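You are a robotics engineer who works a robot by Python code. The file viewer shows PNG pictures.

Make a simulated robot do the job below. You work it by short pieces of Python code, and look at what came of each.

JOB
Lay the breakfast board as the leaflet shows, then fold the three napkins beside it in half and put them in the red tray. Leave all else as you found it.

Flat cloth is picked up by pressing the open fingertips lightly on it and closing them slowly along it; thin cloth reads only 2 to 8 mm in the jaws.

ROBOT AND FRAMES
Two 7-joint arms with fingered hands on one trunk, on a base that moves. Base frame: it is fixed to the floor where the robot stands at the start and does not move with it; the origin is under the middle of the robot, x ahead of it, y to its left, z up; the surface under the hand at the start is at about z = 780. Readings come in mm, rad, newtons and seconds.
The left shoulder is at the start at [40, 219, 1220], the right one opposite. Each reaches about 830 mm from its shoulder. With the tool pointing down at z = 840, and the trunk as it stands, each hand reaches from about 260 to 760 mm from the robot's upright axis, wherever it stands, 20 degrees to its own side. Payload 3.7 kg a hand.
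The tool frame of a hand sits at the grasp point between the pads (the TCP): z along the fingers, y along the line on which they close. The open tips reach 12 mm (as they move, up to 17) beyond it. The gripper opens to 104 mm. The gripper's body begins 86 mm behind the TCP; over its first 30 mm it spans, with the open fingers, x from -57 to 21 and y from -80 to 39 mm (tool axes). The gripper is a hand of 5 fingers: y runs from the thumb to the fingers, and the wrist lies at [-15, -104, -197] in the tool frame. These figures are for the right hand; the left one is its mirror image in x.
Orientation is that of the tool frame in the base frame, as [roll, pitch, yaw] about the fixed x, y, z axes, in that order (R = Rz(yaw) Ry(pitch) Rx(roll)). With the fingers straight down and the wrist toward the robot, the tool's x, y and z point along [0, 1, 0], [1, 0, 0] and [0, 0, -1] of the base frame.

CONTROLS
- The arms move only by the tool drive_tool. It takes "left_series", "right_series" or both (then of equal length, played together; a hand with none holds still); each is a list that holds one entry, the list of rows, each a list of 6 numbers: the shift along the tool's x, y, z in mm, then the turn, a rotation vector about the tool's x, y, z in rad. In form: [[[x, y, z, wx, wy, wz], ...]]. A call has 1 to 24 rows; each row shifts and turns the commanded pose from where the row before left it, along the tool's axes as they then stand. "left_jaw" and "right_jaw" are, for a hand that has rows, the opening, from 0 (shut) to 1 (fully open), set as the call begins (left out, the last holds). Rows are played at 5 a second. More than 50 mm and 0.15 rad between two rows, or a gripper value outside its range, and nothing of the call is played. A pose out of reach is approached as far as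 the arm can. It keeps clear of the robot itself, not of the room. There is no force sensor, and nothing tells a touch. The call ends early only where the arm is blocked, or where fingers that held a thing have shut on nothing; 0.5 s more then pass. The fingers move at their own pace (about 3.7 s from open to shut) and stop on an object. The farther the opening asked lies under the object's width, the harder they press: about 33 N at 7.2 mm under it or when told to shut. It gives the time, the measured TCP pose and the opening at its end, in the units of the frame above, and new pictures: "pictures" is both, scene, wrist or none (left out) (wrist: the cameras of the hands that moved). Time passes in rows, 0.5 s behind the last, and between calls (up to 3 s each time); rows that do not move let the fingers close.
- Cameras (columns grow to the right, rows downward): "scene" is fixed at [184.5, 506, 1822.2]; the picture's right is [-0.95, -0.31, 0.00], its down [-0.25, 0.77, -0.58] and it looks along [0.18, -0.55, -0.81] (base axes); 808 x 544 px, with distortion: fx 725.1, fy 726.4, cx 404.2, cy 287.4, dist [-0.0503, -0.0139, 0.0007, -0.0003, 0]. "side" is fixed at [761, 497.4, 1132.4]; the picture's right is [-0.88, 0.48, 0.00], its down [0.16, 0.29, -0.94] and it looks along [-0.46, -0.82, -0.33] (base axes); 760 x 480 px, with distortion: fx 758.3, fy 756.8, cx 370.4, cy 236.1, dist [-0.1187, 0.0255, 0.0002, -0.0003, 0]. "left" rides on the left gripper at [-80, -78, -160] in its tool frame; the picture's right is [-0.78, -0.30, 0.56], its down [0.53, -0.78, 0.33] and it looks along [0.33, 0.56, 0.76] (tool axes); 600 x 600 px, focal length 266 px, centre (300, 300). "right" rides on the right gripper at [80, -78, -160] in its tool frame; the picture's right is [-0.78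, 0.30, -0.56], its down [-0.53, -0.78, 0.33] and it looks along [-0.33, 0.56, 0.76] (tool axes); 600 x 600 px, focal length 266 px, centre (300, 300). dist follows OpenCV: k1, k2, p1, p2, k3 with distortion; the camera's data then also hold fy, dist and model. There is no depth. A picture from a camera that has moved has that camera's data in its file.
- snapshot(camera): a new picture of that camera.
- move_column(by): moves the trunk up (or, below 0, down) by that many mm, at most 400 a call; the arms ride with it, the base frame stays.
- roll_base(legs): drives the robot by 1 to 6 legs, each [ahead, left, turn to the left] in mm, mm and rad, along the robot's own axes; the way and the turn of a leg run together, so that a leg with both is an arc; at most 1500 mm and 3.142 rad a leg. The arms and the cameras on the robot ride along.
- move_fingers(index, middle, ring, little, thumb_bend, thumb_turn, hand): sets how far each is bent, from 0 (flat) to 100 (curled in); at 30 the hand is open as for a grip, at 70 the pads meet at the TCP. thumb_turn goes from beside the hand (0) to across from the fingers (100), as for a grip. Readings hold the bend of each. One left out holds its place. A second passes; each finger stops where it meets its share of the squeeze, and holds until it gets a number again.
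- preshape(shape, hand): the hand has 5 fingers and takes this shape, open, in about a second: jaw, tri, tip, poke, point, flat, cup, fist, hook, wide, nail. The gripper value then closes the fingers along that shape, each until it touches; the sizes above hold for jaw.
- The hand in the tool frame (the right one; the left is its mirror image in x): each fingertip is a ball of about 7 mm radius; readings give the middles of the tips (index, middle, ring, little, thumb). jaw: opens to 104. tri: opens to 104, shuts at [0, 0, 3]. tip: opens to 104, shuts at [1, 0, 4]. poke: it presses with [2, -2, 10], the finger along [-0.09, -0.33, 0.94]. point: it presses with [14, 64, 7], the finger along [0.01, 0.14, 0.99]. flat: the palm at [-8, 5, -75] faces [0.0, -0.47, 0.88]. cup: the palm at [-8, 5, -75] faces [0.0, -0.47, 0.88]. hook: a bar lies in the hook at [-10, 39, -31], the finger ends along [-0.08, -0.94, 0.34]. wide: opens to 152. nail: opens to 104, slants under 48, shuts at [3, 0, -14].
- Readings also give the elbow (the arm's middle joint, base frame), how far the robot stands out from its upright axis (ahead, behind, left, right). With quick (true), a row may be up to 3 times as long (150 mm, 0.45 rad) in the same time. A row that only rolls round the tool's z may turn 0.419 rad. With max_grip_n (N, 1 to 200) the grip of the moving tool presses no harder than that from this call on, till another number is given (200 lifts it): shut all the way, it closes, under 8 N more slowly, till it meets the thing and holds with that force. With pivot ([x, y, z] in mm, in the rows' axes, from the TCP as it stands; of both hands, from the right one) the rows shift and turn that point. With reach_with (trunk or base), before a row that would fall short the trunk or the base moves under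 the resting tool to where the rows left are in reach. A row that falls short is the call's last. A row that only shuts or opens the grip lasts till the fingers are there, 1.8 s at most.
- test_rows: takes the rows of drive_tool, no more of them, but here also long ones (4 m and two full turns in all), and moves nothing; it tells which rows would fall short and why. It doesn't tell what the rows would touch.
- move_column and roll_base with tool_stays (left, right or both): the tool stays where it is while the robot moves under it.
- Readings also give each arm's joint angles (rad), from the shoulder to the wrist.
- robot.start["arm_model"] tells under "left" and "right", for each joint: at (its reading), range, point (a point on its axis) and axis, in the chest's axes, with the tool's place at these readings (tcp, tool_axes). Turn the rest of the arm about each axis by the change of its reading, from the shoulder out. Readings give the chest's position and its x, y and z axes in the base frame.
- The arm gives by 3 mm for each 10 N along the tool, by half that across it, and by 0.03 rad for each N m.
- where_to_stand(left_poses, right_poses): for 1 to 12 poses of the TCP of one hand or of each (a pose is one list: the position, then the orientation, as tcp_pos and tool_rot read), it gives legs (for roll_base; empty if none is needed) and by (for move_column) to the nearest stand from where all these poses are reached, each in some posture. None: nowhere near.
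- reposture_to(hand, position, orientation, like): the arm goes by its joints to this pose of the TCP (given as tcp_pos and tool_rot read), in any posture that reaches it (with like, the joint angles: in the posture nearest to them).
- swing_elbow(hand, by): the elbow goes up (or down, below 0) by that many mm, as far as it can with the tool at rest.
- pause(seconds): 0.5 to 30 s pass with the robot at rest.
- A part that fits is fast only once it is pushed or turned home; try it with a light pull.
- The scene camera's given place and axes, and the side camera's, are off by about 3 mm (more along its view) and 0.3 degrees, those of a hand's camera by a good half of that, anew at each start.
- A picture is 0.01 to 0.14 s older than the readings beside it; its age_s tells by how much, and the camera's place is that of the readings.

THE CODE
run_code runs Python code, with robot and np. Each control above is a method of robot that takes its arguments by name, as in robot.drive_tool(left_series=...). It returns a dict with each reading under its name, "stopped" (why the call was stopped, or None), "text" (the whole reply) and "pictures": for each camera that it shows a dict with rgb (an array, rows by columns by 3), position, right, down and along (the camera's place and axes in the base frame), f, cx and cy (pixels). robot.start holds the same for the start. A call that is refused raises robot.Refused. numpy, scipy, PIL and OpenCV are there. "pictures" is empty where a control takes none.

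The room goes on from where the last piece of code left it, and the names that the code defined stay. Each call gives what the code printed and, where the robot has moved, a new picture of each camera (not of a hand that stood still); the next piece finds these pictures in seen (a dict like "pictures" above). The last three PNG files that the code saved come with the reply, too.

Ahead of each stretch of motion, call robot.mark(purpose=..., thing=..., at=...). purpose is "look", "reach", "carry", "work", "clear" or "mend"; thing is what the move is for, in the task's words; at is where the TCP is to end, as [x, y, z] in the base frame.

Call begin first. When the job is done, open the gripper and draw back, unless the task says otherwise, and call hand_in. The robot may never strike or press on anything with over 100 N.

Request:
begin()

```text
The code runs in /workdir/runs/start0.
time: 0.0
left_tcp_pos: [541.0, 61.6, 992.3]
left_tool_rot: [-3.136, 0.009, 1.568]
left_width: 103.6
left_shape: jaw
left_bend: [30.0, 30.0, 30.0, 30.0, 30.0, 97.0]
left_fingertips: [[-6.1, 57.8, 2.9], [10.8, 59.0, 3.6], [27.7, 60.4, -0.2], [43.4, 56.8, -18.8], [0.5, -58.6, 2.1]]
left_joint angles: [0.932, 0.281, -0.817, 1.754, 0.414, -1.735, 0.852]
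left_elbow: [296.0, 293.1, 1047.1]
right_tcp_pos: [310.0, -291.5, 881.6]
right_tool_rot: [3.136, -0.005, 1.576]
right_width: 103.7
right_shape: jaw
right_bend: [30.0, 30.0, 30.0, 30.0, 30.0, 97.0]
right_fingertips: [[6.4, 58.3, 3.7], [-11.0, 58.7, 4.4], [-28.2, 58.9, 0.0], [-43.1, 56.7, -18.6], [-0.4, -59.5, 2.0]]
right_joint angles: [-0.328, 0.182, 0.349, 2.496, 0.394, -1.559, -0.059]
right_elbow: [-42.0, -282.8, 920.1]
trunk travel left (down, up): [-457.0, 14.0]
robot x, y, heading: [0.5, -2.9, -0.002]
stands out: [620.0, 300.0, 360.0, 360.0]
chest position: [1.5, -0.8, 1219.6]
chest axes: [[1.0, 0.0, -0.0014], [0.0, 1.0, 0.0006], [0.0014, -0.0006, 1.0]]
at 0 s; pictures: scene, right, left, side
```

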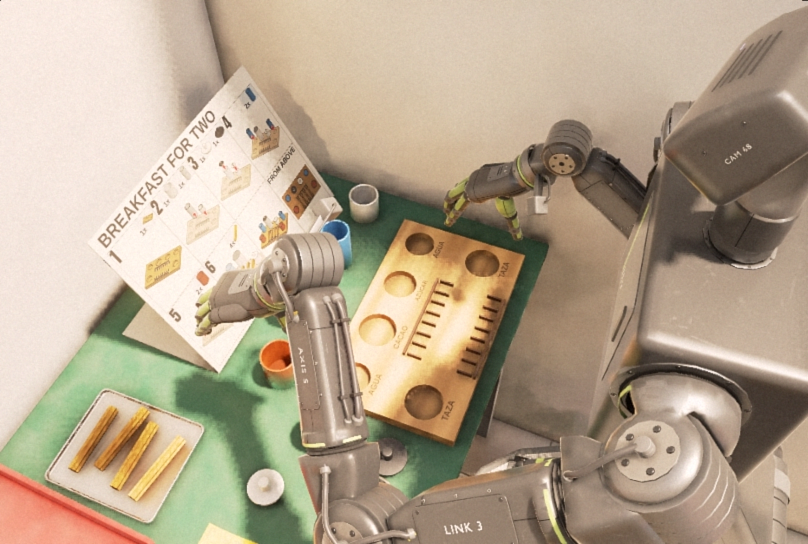

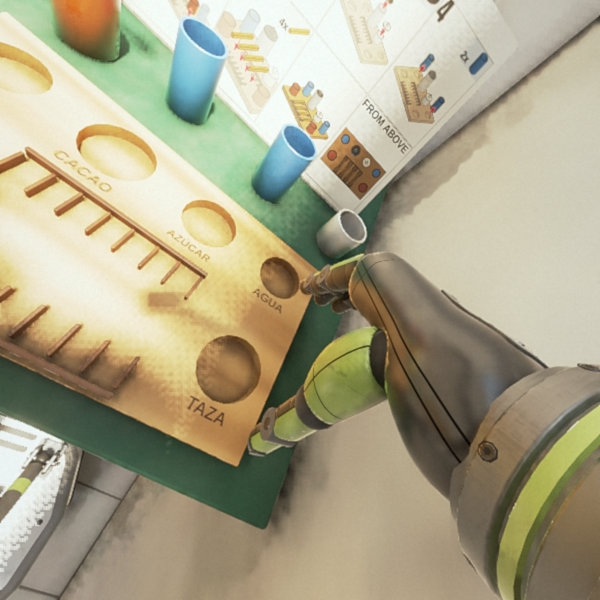

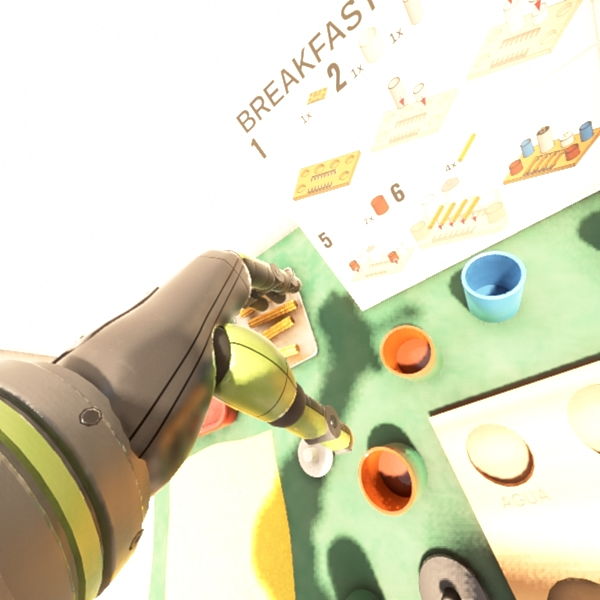

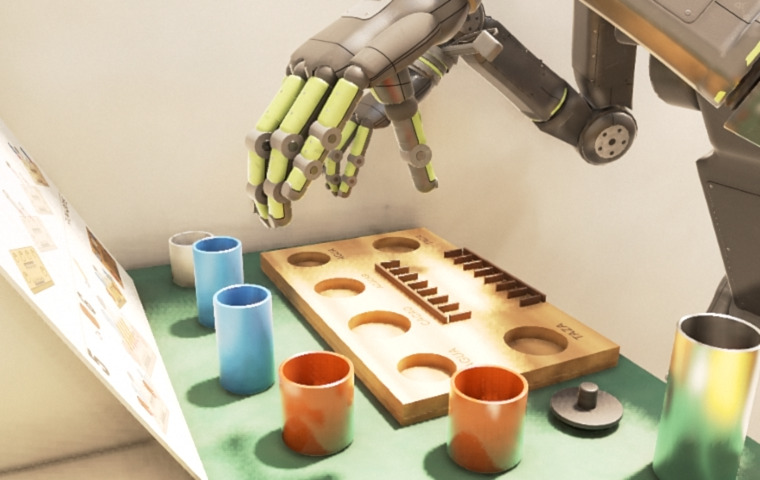

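```python
import numpy as np, cv2, os
from PIL import Image
print(os.getcwd(), os.listdir('.'))
P=robot.start['pictures']
for k,v in P.items():
    print(k,{kk:(vv if kk!='rgb' else vv.shape) for kk,vv in v.items()})
print({k:v for k,v in robot.start.items() if k not in('pictures','text')})
def crop(img,x0,y0,x1,y1,s,name):
    im=Image.fromarray(img[y0:y1,x0:x1]).resize((int((x1-x0)*s),int((y1-y0)*s)),Image.LANCZOS); im.save(name)
crop(P['scene']['rgb'],80,55,360,385,3.5,'a.png')
crop(P['left']['rgb'],230,0,600,330,3.2,'b.png')
crop(P['right']['rgb'],150,0,520,270,3.2,'c.png')
```

```text
/workdir/runs/start0 ['now.json', '.link', '.new', '.mark', '.shown', 'printed.txt', 'pics']
scene {'position': array([ 184.5,  506. , 1822.2]), 'right': array([-0.951 , -0.3091,  0.    ]), 'down': array([-0.2512,  0.7729, -0.5827]), 'along': array([ 0.1801, -0.5542, -0.8127]), 'f': 725.1, 'cx': 404.2, 'cy': 287.4, 'fy': 726.4, 'dist': array([-0.0503, -0.0139,  0.0007, -0.0003,  0.    ]), 'model': 'radial', 'age_s': 0.095, 'rgb': (544, 808, 3)}
right {'position': array([ 231.2, -212.8, 1041.4]), 'right': array([ 0.2974, -0.777 ,  0.5548]), 'down': array([-0.7722, -0.5375, -0.3389]), 'along': array([ 0.5616, -0.3275, -0.7599]), 'f': 266.0, 'cx': 300.0, 'cy': 300.0, 'age_s': 0.02, 'rgb': (600, 600, 3)}
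left {'position': array([ 464.1,  -17.4, 1153.4]), 'right': array([-0.3024, -0.78  , -0.5478]), 'down': array([-0.7771,  0.5346, -0.3322]), 'along': array([ 0.552 ,  0.3252, -0.7679]), 'f': 266.0, 'cx': 300.0, 'cy': 300.0, 'age_s': 0.029, 'rgb': (600, 600, 3)}
side {'position': array([ 761. ,  497.4, 1132.4]), 'right': array([-0.8752,  0.4838,  0.    ]), 'down': array([ 0.1617,  0.2924, -0.9425]), 'along': array([-0.456 , -0.8249, -0.3341]), 'f': 758.3, 'cx': 370.4, 'cy': 236.1, 'fy': 756.8, 'dist': array([-0.1187,  0.0255,  0.0002, -0.0003,  0.    ]), 'model': 'radial', 'age_s': 0.116, 'rgb': (480, 760, 3)}
{'stopped': None, 'time': 0.0, 'left_tcp_pos': [541.0, 61.6, 992.3], 'left_tool_rot': [-3.136, 0.009, 1.568], 'left_width': 103.6, 'left_shape': 'jaw', 'left_bend': [30.0, 30.0, 30.0, 30.0, 30.0, 97.0], 'left_fingertips': [[-6.1, 57.8, 2.9], [10.8, 59.0, 3.6], [27.7, 60.4, -0.2], [43.4, 56.8, -18.8], [0.5, -58.6, 2.1]], 'left_joint angles': [0.932, 0.281, -0.817, 1.754, 0.414, -1.735, 0.852], 'left_elbow': [296.0, 293.1, 1047.1], 'right_tcp_pos': [310.0, -291.5, 881.6], 'right_tool_rot': [3.136, -0.005, 1.576], 'right_width': 103.7, 'right_shape': 'jaw', 'right_bend': [30.0, 30.0, 30.0, 30.0, 30.0, 97.0], 'right_fingertips': [[6.4, 58.3, 3.7], [-11.0, 58.7, 4.4], [-28.2, 58.9, 0.0], [-43.1, 56.7, -18.6], [-0.4, -59.5, 2.0]], 'right_joint angles': [-0.328, 0.182, 0.349, 2.496, 0.394, -1.559, -0.059], 'right_elbow': [-42.0, -282.8, 920.1], 'trunk travel left (down, up)': [-457.0, 14.0], 'robot x, y, heading': [0.5, -2.9, -0.002], 'stands out': [620.0, 300.0, 360.0, 360.0], 'chest position': [1.5, -0.8, 1219.6], 'chest axes': [[1.0, 0.0, -0.0014], [0.0, 1.0, 0.0006], [0.0014, -0.0006, 1.0]], 'arm_model': {'left': {'at': [0.93131, 0.28065, -0.81751, 1.75475, 0.41294, -1.73521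, 0.85259], 'range': [[-1.15192, 2.96706], [-0.40143, 2.56563], [-2.56563, 2.56563], [0.03491, 2.51327], [-2.86234, 2.86234], [-2.00713, 2.00713], [-3.00197, 3.00197]], 'point': [[38.3, 151.3, 0.6], [38.3, 219.8, 0.5], [111.8, 246.2, -54.0], [294.5, 293.6, -172.5], [351.1, 227.2, -132.8], [434.5, 80.0, -27.9], [467.5, 79.5, -71.9]], 'axis': [[0.0, -1.0, 0.0006], [0.5957, 0.0005, 0.8032], [-0.7718, -0.2767, 0.5726], [-0.2823, -0.6577, -0.6984], [-0.419, 0.7394, -0.5269], [-0.6049, -0.6601, -0.4453], [-0.5994, 0.0093, 0.8004]], 'slides': [False, False, False, False, False, False, False], 'tcp': [538.3, 62.8, -225.3], 'tool_axes': [[0.0034, 1.0, -0.0091], [1.0, -0.0034, -0.003], [-0.0031, -0.0091, -1.0]]}, 'right': {'at': [-0.32812, 0.18117, 0.34837, 2.49512, 0.39479, -1.55771, -0.05986], 'range': [[-1.15192, 2.96706], [-0.40143, 2.56563], [-2.56563, 2.56563], [0.03491, 2.51327], [-2.86234, 2.86234], [-2.00713, 2.00713], [-3.00197, 3.00197]], 'point': [[38.3, -149.9, 0.7], [38.3, -218.4, 0.8], [8.3, -235.6, -87.9], [-43.6, -282.5, -299.6], [42.1, -295.5, -258.7], [201.4, -307.0, -139.9], [234.9, -306.7, -183.5]], 'axis': [[0.0, -1.0, 0.0006], [-0.9471, 0.0002, 0.3211], [-0.3158, -0.1807, -0.9315], [-0.2689, -0.9244, 0.2705], [0.8002, -0.0581, 0.597], [-0.042, -0.9983, -0.0408], [0.6087, 0.0068, -0.7934]], 'slides': [False, False, False, False, False, False, False], 'tcp': [307.4, -290.6, -336.1], 'tool_axes': [[-0.0054, 1.0, 0.0044], [0.9999, 0.0053, 0.0087], [0.0086, 0.0045, -1.0]]}}}
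at 0 s; pictures: a.png, b.png, c.png
```

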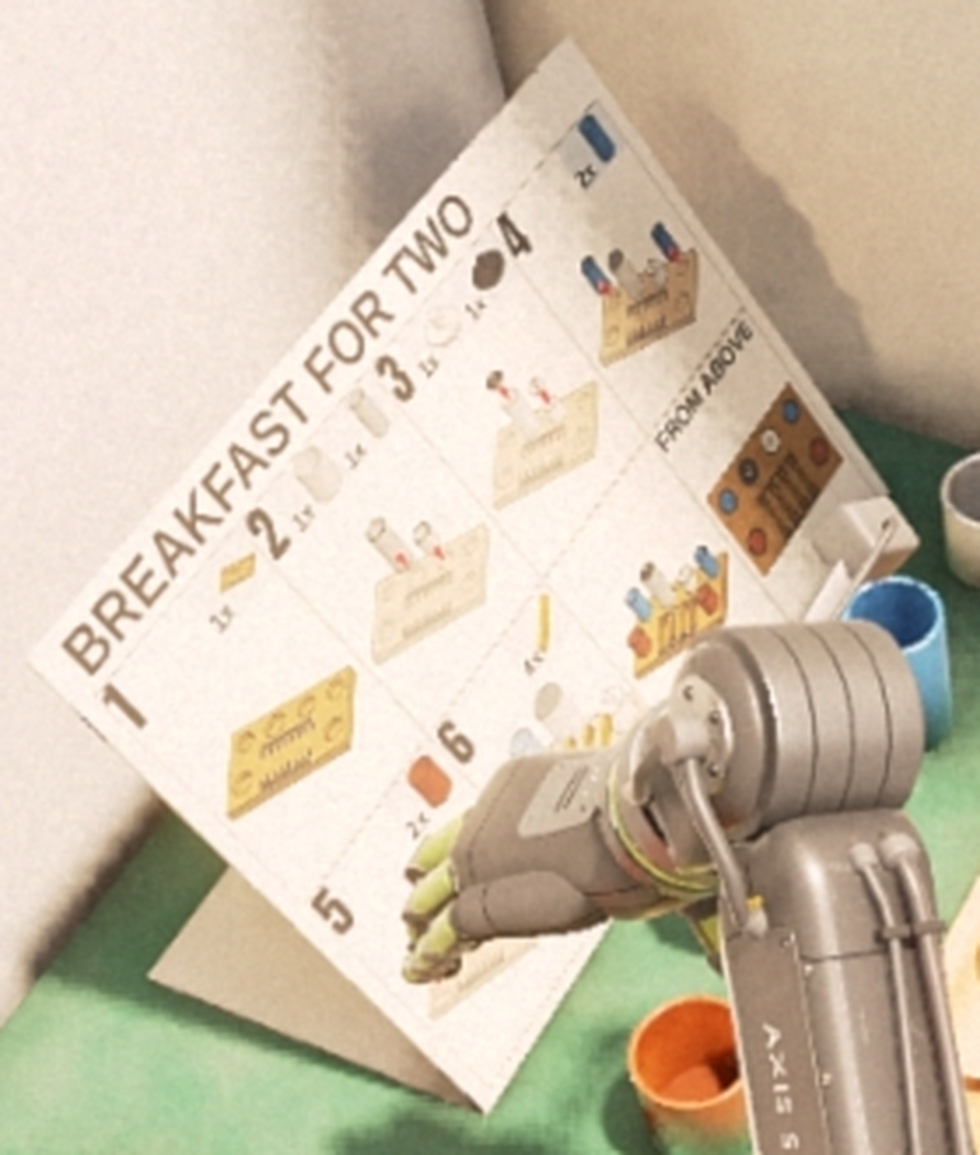

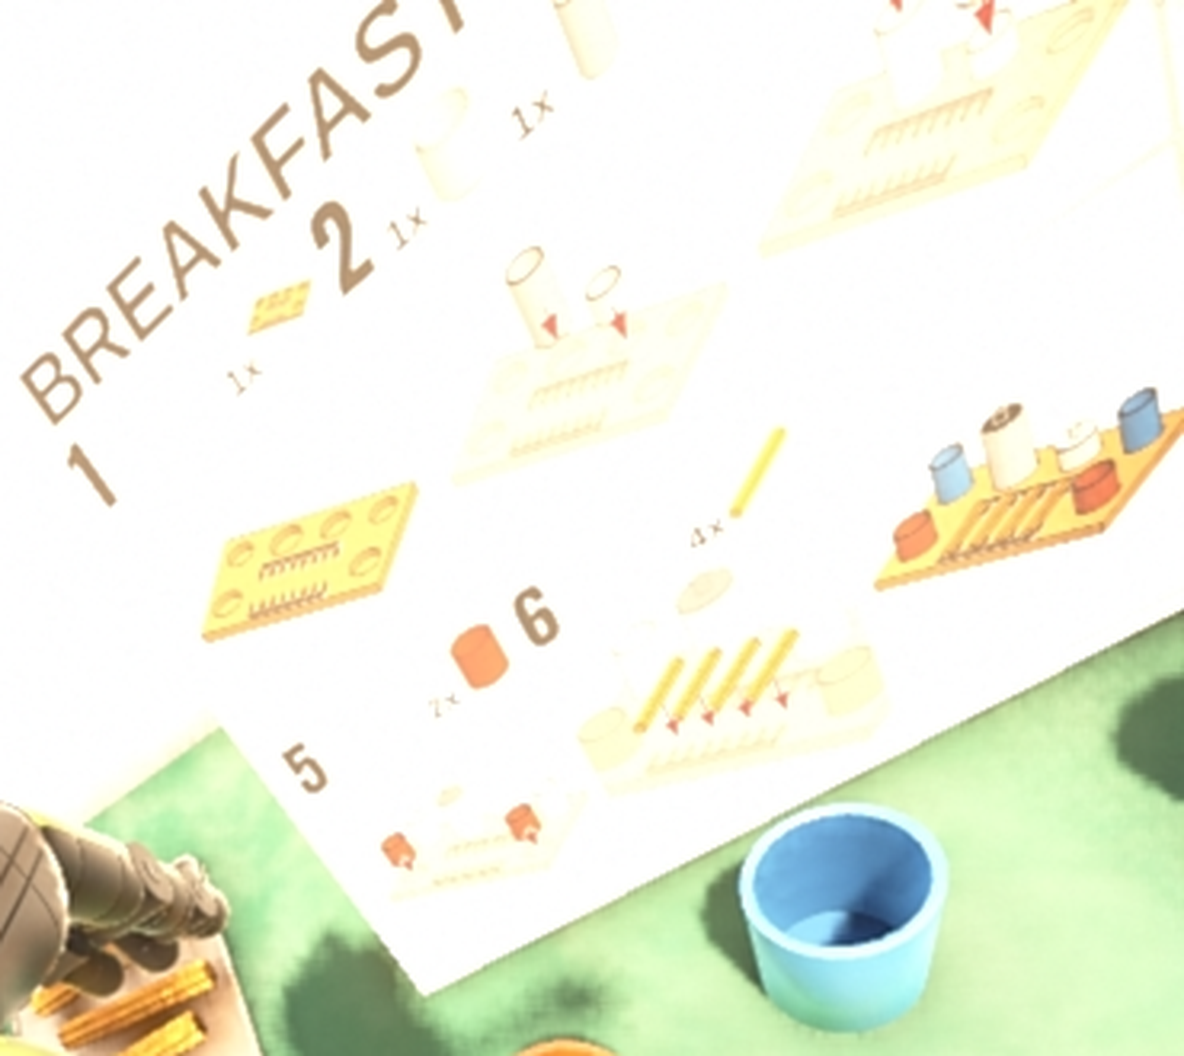

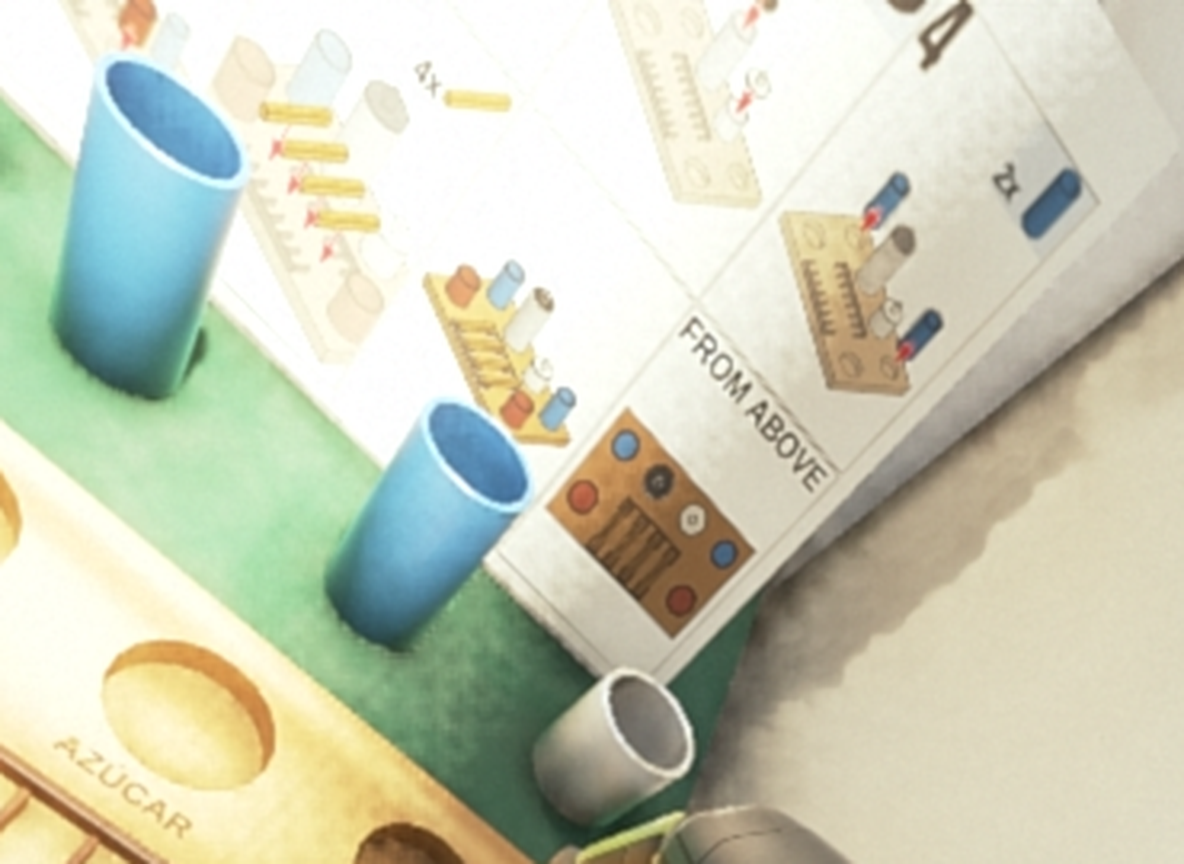

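```python
from scipy.spatial.transform import Rotation as Rot
import time
def camK(c):
    return np.array([[c['f'],0,c['cx']],[0,c.get('fy',c['f']),c['cy']],[0,0,1.]]), np.array(c.get('dist',np.zeros(5)),float)
def camR(c):
    R=np.array([c['right'],c['down'],c['along']],float)
    U,S,V=np.linalg.svd(R); return U@V
def proj(c,pts):
    pts=np.atleast_2d(np.array(pts,float)); K,d=camK(c)
    X=(pts-c['position'])@camR(c).T
    x=X[:,0]/X[:,2]; y=X[:,1]/X[:,2]; r2=x*x+y*y
    k1,k2,p1,p2,k3=d
    rad=1+k1*r2+k2*r2**2+k3*r2**3
    xd=x*rad+2*p1*x*y+p2*(r2+2*x*x); yd=y*rad+p1*(r2+2*y*y)+2*p2*x*y
    out=np.stack([K[0,0]*xd+K[0,2],K[1,1]*yd+K[1,2]],1)
    out[(X[:,2]<=1)|((r2>1.2)&(abs(k1)>0))]=-1e4
    return out
def ray(c,uv):
    K,d=camK(c)
    p=cv2.undistortPointsIter(np.array(uv,float).reshape(-1,1,2),K,d,None,None,(3,50,1e-9)).reshape(-1,2)
    r=np.c_[p,np.ones(len(p))]@camR(c)
    return r/np.linalg.norm(r,axis=1,keepdims=True)
def onz(c,uv,z):
    r=ray(c,uv); t=(z-c['position'][2])/r[:,2]
    return c['position']+r*t[:,None]
def tri(*obs):
    A=np.zeros((3,3));b=np.zeros(3)
    for c,uv in obs:
        r=ray(c,uv)[0]; M=np.eye(3)-np.outer(r,r); A+=M; b+=M@c['position']
    p=np.linalg.solve(A,b)
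    return p.round(1),[float(np.linalg.norm(proj(c,p)[0]-uv).round(1)) for c,uv in obs]
def avg(cam,n=6):
    ims=[];
    for i in range(n):
        c=robot.snapshot(camera=cam)['pictures'][cam]; ims.append(c['rgb'].astype(float))
    c=dict(c); c['rgb']=np.clip(np.mean(ims,0),0,255).round().astype(np.uint8); return c
def top(c,z,xr,yr,s=2,name=None,grid=50):
    # image: up = +x, left=+y
    xs=np.arange(xr[1],xr[0],-1/s); ys=np.arange(yr[1],yr[0],-1/s)
    Y,X=np.meshgrid(ys,xs)
    uv=proj(c,np.c_[X.ravel(),Y.ravel(),np.full(X.size,z)]).astype(np.float32)
    im=cv2.remap(c['rgb'],uv[:,0].reshape(X.shape),uv[:,1].reshape(X.shape),cv2.INTER_CUBIC)
    if grid:
        for x in range(int(np.ceil(xr[0]/grid)*grid),int(xr[1]),grid):
            v=int((xr[1]-x)*s); cv2.putText(im,str(x),(2,v-2),0,0.4,(255,0,255),1)
            for y in range(int(np.ceil(yr[0]/grid)*grid),int(yr[1]),grid):
                u=int((yr[1]-y)*s); cv2.drawMarker(im,(u,v),(255,0,255),cv2.MARKER_CROSS,7,1)
        for y in range(int(np.ceil(yr[0]/grid)*grid),int(yr[1]),grid):
            u=int((yr[1]-y)*s); cv2.putText(im,str(y),(u+2,12),0,0.4,(255,0,255),1)
    if name: Image.fromarray(im).save(name)
    return im
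S0={k:avg(k,6) for k in ['scene','side','left','right']}
top(S0['scene'],780,(150,950),(-450,650),1.2,'a.png')
crop(S0['side']['rgb'],0,180,760,480,2,'b.png')
crop(S0['scene']['rgb'],320,170,560,490,4,'c.png')
```

```text
at 0 s; pictures: a.png, b.png, c.png
```

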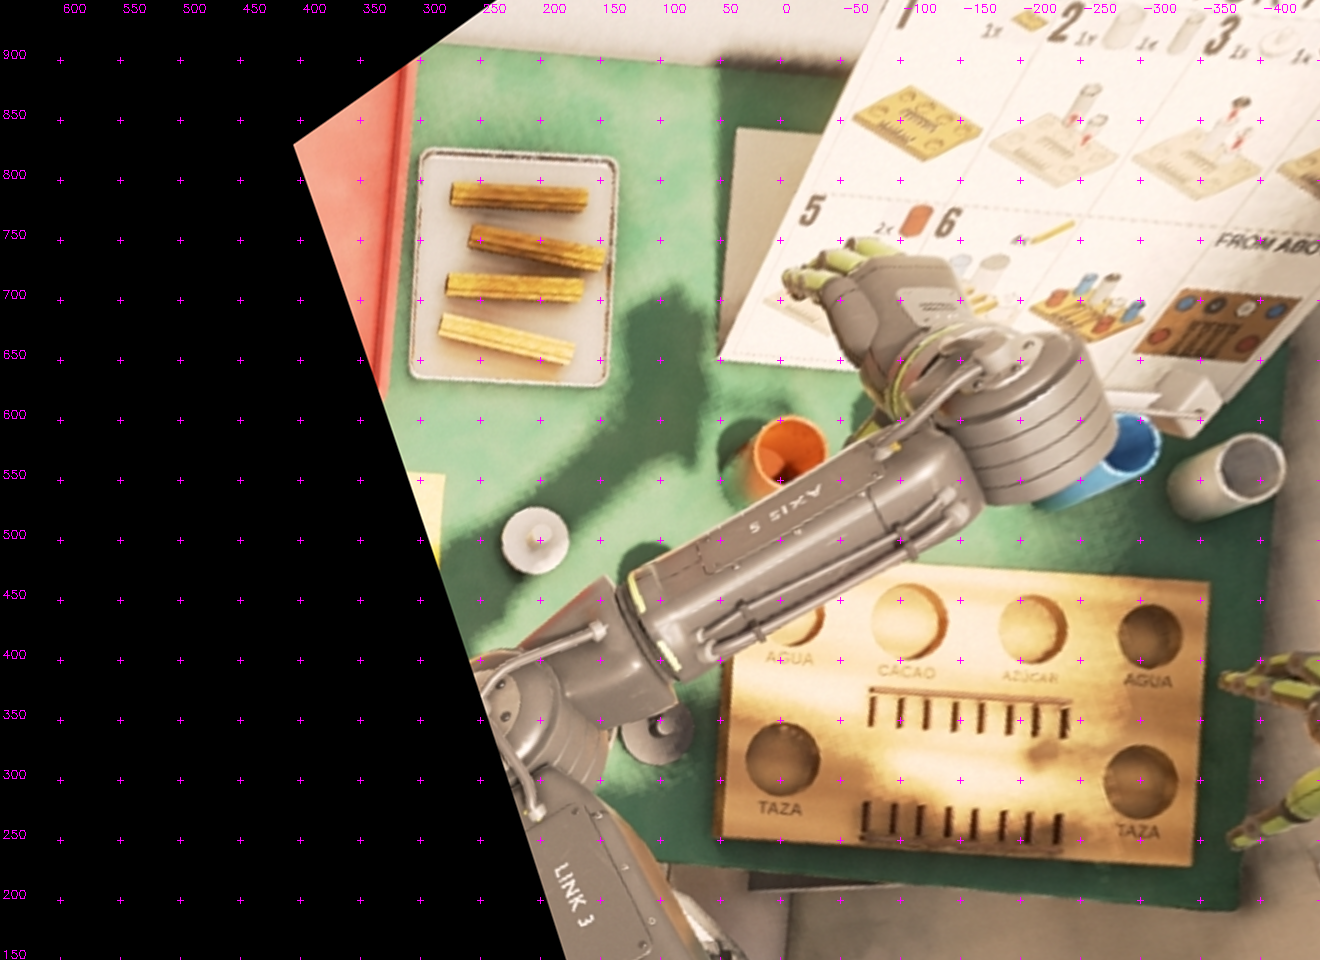

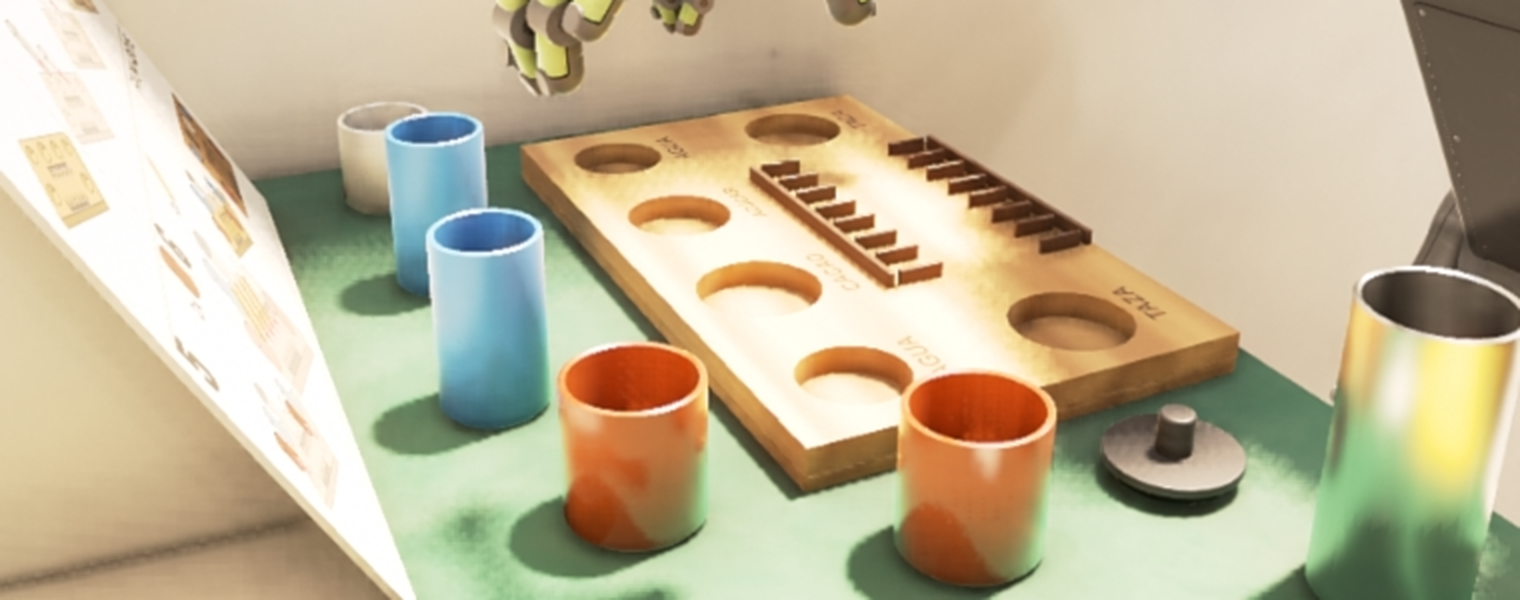

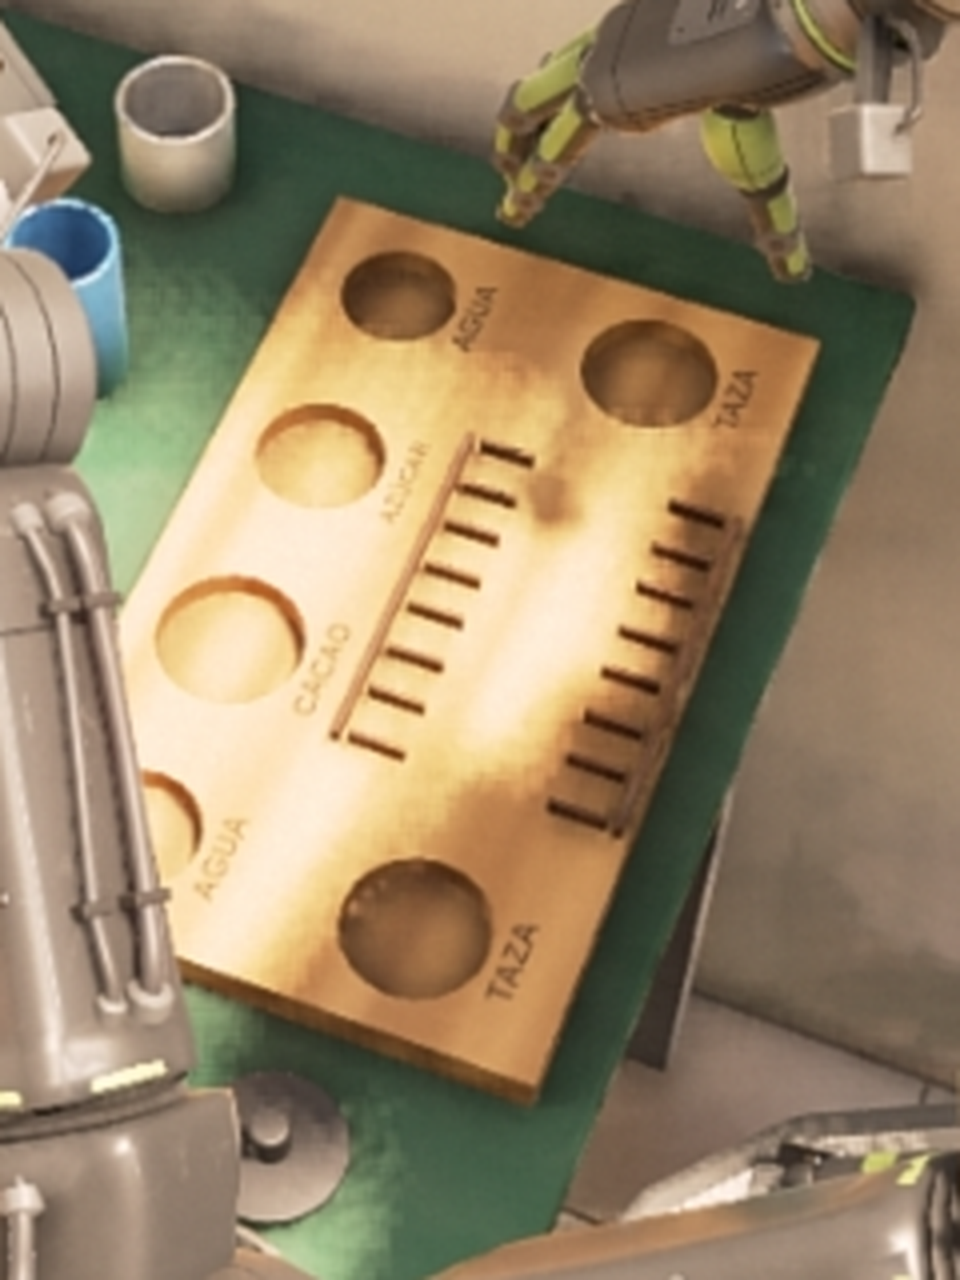

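```python
sc,sd,cl,cr=[S0[k] for k in ['scene','side','left','right']]
# board top corners
print('far right',tri((sc,(320+337/4-.4,170+197/4-.4)),(sd,(521/2-.25,180+148/2-.25))))
print('near right',tri((sc,(320+820/4-.4,170+342/4-.4)),(sd,(849/2-.25,180+95/2-.25)),(cr,(238,466))))
print('near left',tri((sc,(320+538/4-.4,170+1088/4-.4)),(sd,(1238/2-.25,180+333/2-.25))))
print('near left bottom',tri((sc,(320+534/4-.4,170+1105/4-.4)),(sd,(1238/2-.25,180+369/2-.25))))
print('far left',tri((cl,(429,413)),(sd,(805/2-.25,180+449/2-.25))))
top(cl,780,(200,950),(-250,750),1.2,'a.png')
top(cr,795,(150,700),(-450,100),2,'b.png')
crop(cl['rgb'],100,260,600,600,2.6,'c.png')
```

```text
far right (array([ 458. , -337.7,  799.7]), [1.4, 2.1])
near right (array([ 229.5, -318.4,  803. ]), [2.4, 2.3, 6.0])
near left (array([250.6,  57.9, 798.4]), [0.8, 1.4])
near left bottom (array([250.6,  58.9, 780.6]), [1.9, 3.1])
far left (array([482.8,  38.1, 795.6]), [4.6, 5.9])
at 0 s; pictures: a.png, b.png, c.png
```

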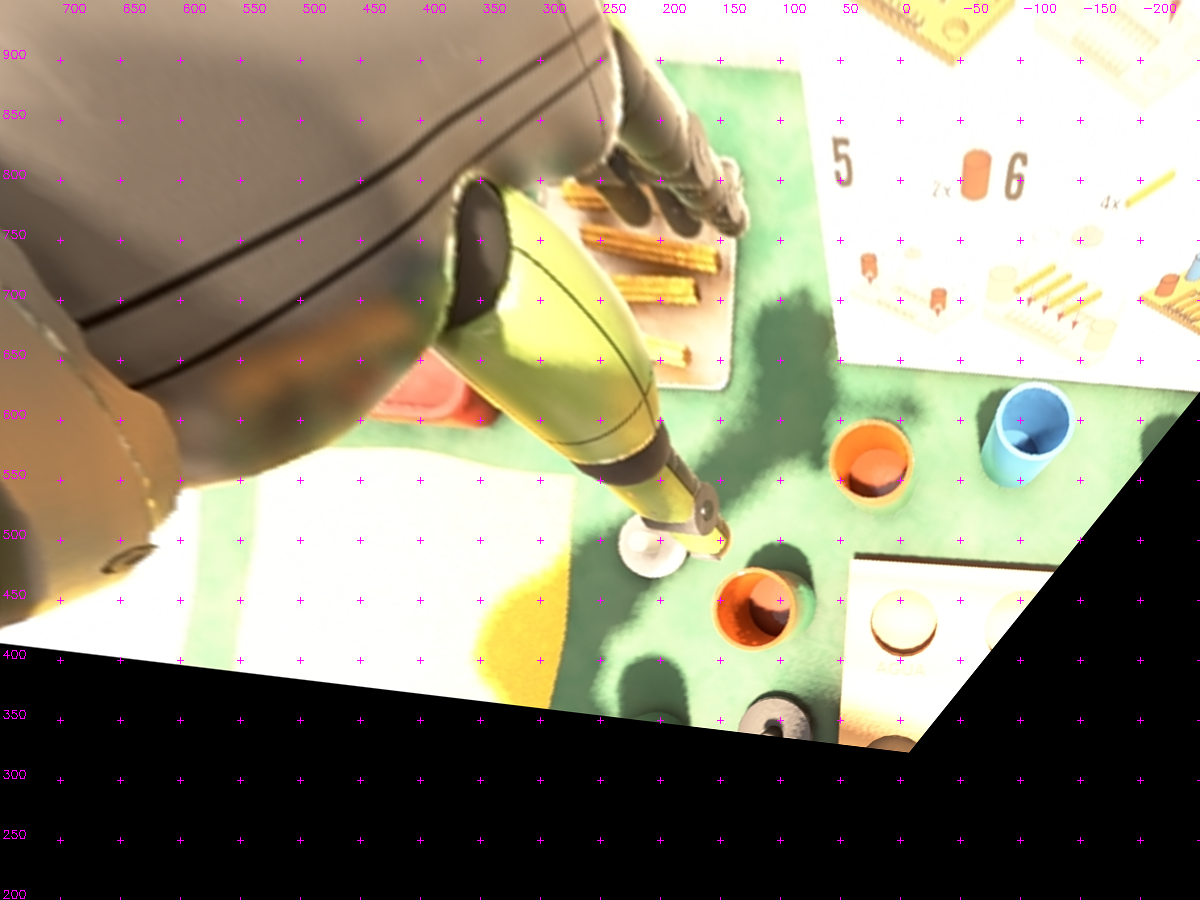

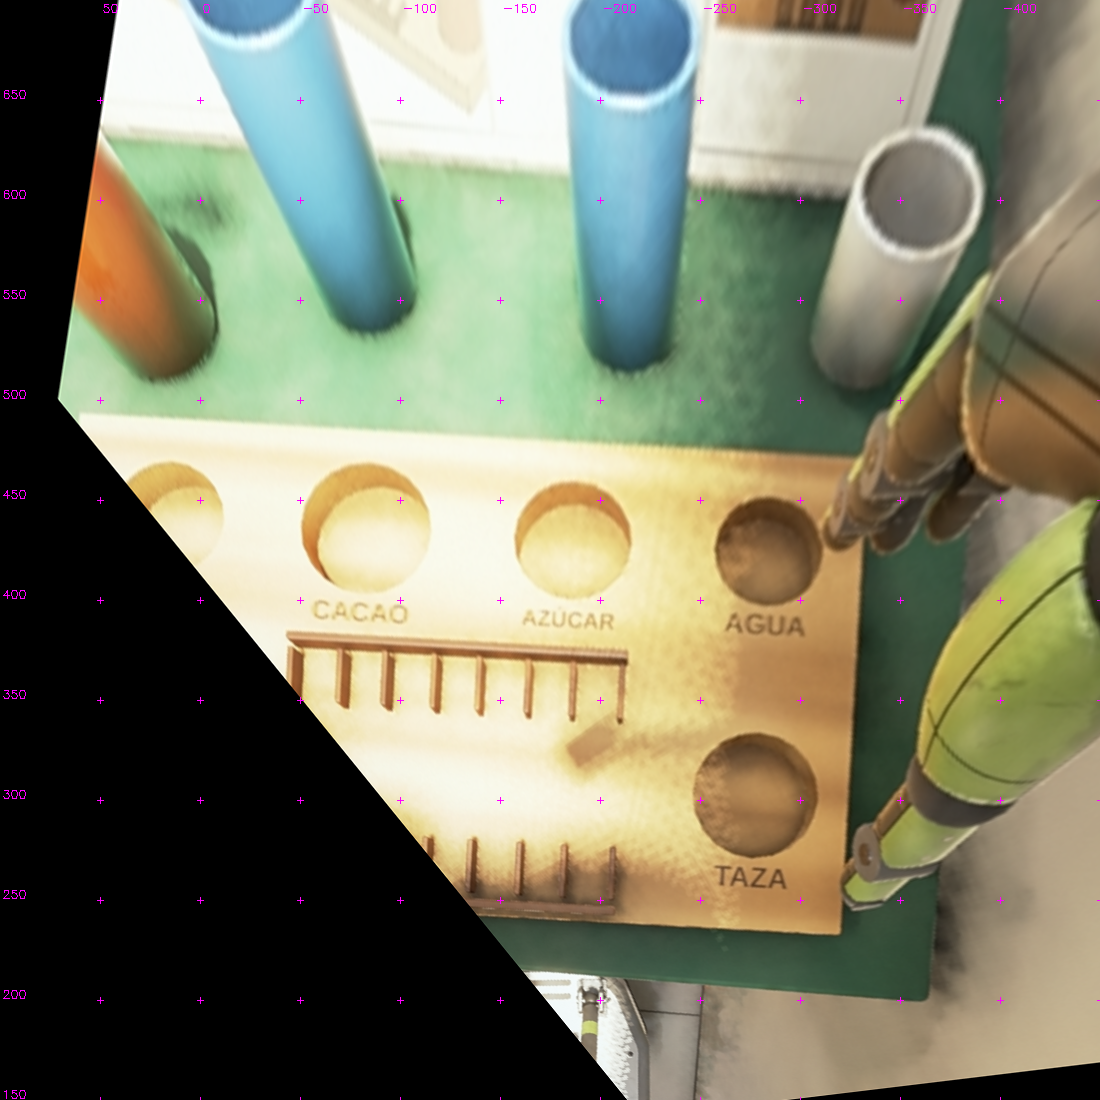

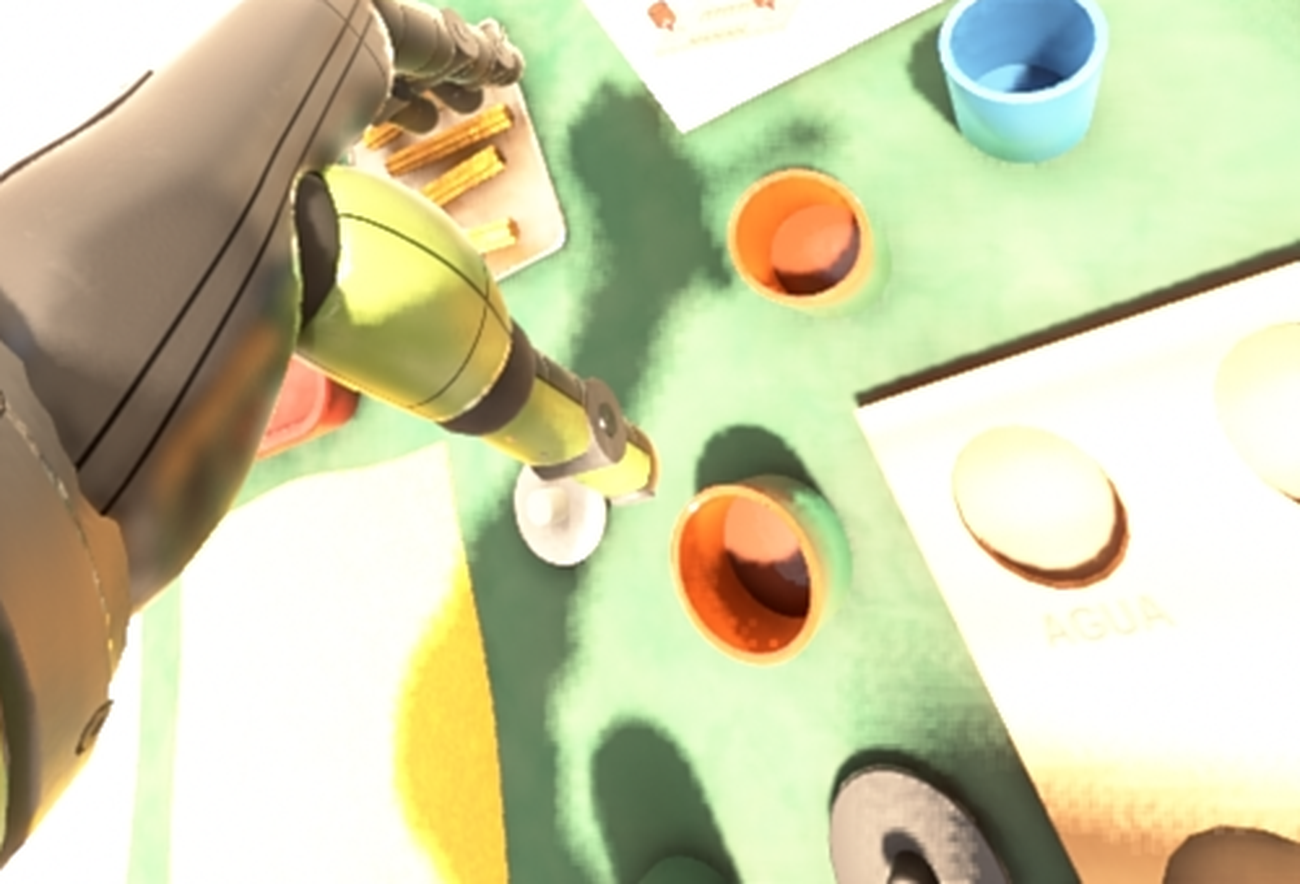

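```python
BL=onz(sc,(80+487/3.5,55+1112/3.5),780)[0]; print(BL)
TL,e=tri((sc,(80+28/3.5,55+655/3.5)),(cl,(236,107)));print(TL,e)
BR=onz(cr,(150+655/3.2,690/3.2),780)[0]; print(BR)
# plane from bottom edge + a feature
f1,e=tri((sc,(80+228/3.5,55+812/3.5)),(cl,(230+203/3.2,636/3.2)));print(f1,e)
ex=np.array([-0.065,-1,0]);ex/=np.linalg.norm(ex)
v=f1-BL; v-=ex*(v@ex); ey=v/np.linalg.norm(v); print(ey)
def rect(c,u0,u1,v0,v1,s,name,gam=1):
    U,V=np.meshgrid(np.arange(u0,u1,1/s),np.arange(v1,v0,-1/s))
    p=BL+U.reshape(-1,1)*ex+V.reshape(-1,1)*ey
    uv=proj(c,p).astype(np.float32)
    im=cv2.remap(c['rgb'],uv[:,0].reshape(U.shape),uv[:,1].reshape(U.shape),cv2.INTER_CUBIC)
    im=(255*(im/255.)**gam).astype(np.uint8)
    Image.fromarray(im).save(name)
rect(sc,-10,440,-10,330,3,'a.png',2.5)
rect(cl,-10,440,-10,330,3,'b.png',3)
rect(cr,80,440,-10,330,3.5,'c.png',1.3)
```

```text
[650.54678476  52.01242166 780.        ]
[ 815.7   24.  1032. ] [4.3, 6.6]
[ 652.52419821 -366.64402808  780.        ]
[746.5  28.7 946.8] [0.5, 0.6]
[ 0.50266832 -0.03267344  0.86386168]
at 0 s; pictures: a.png, b.png, c.png
```

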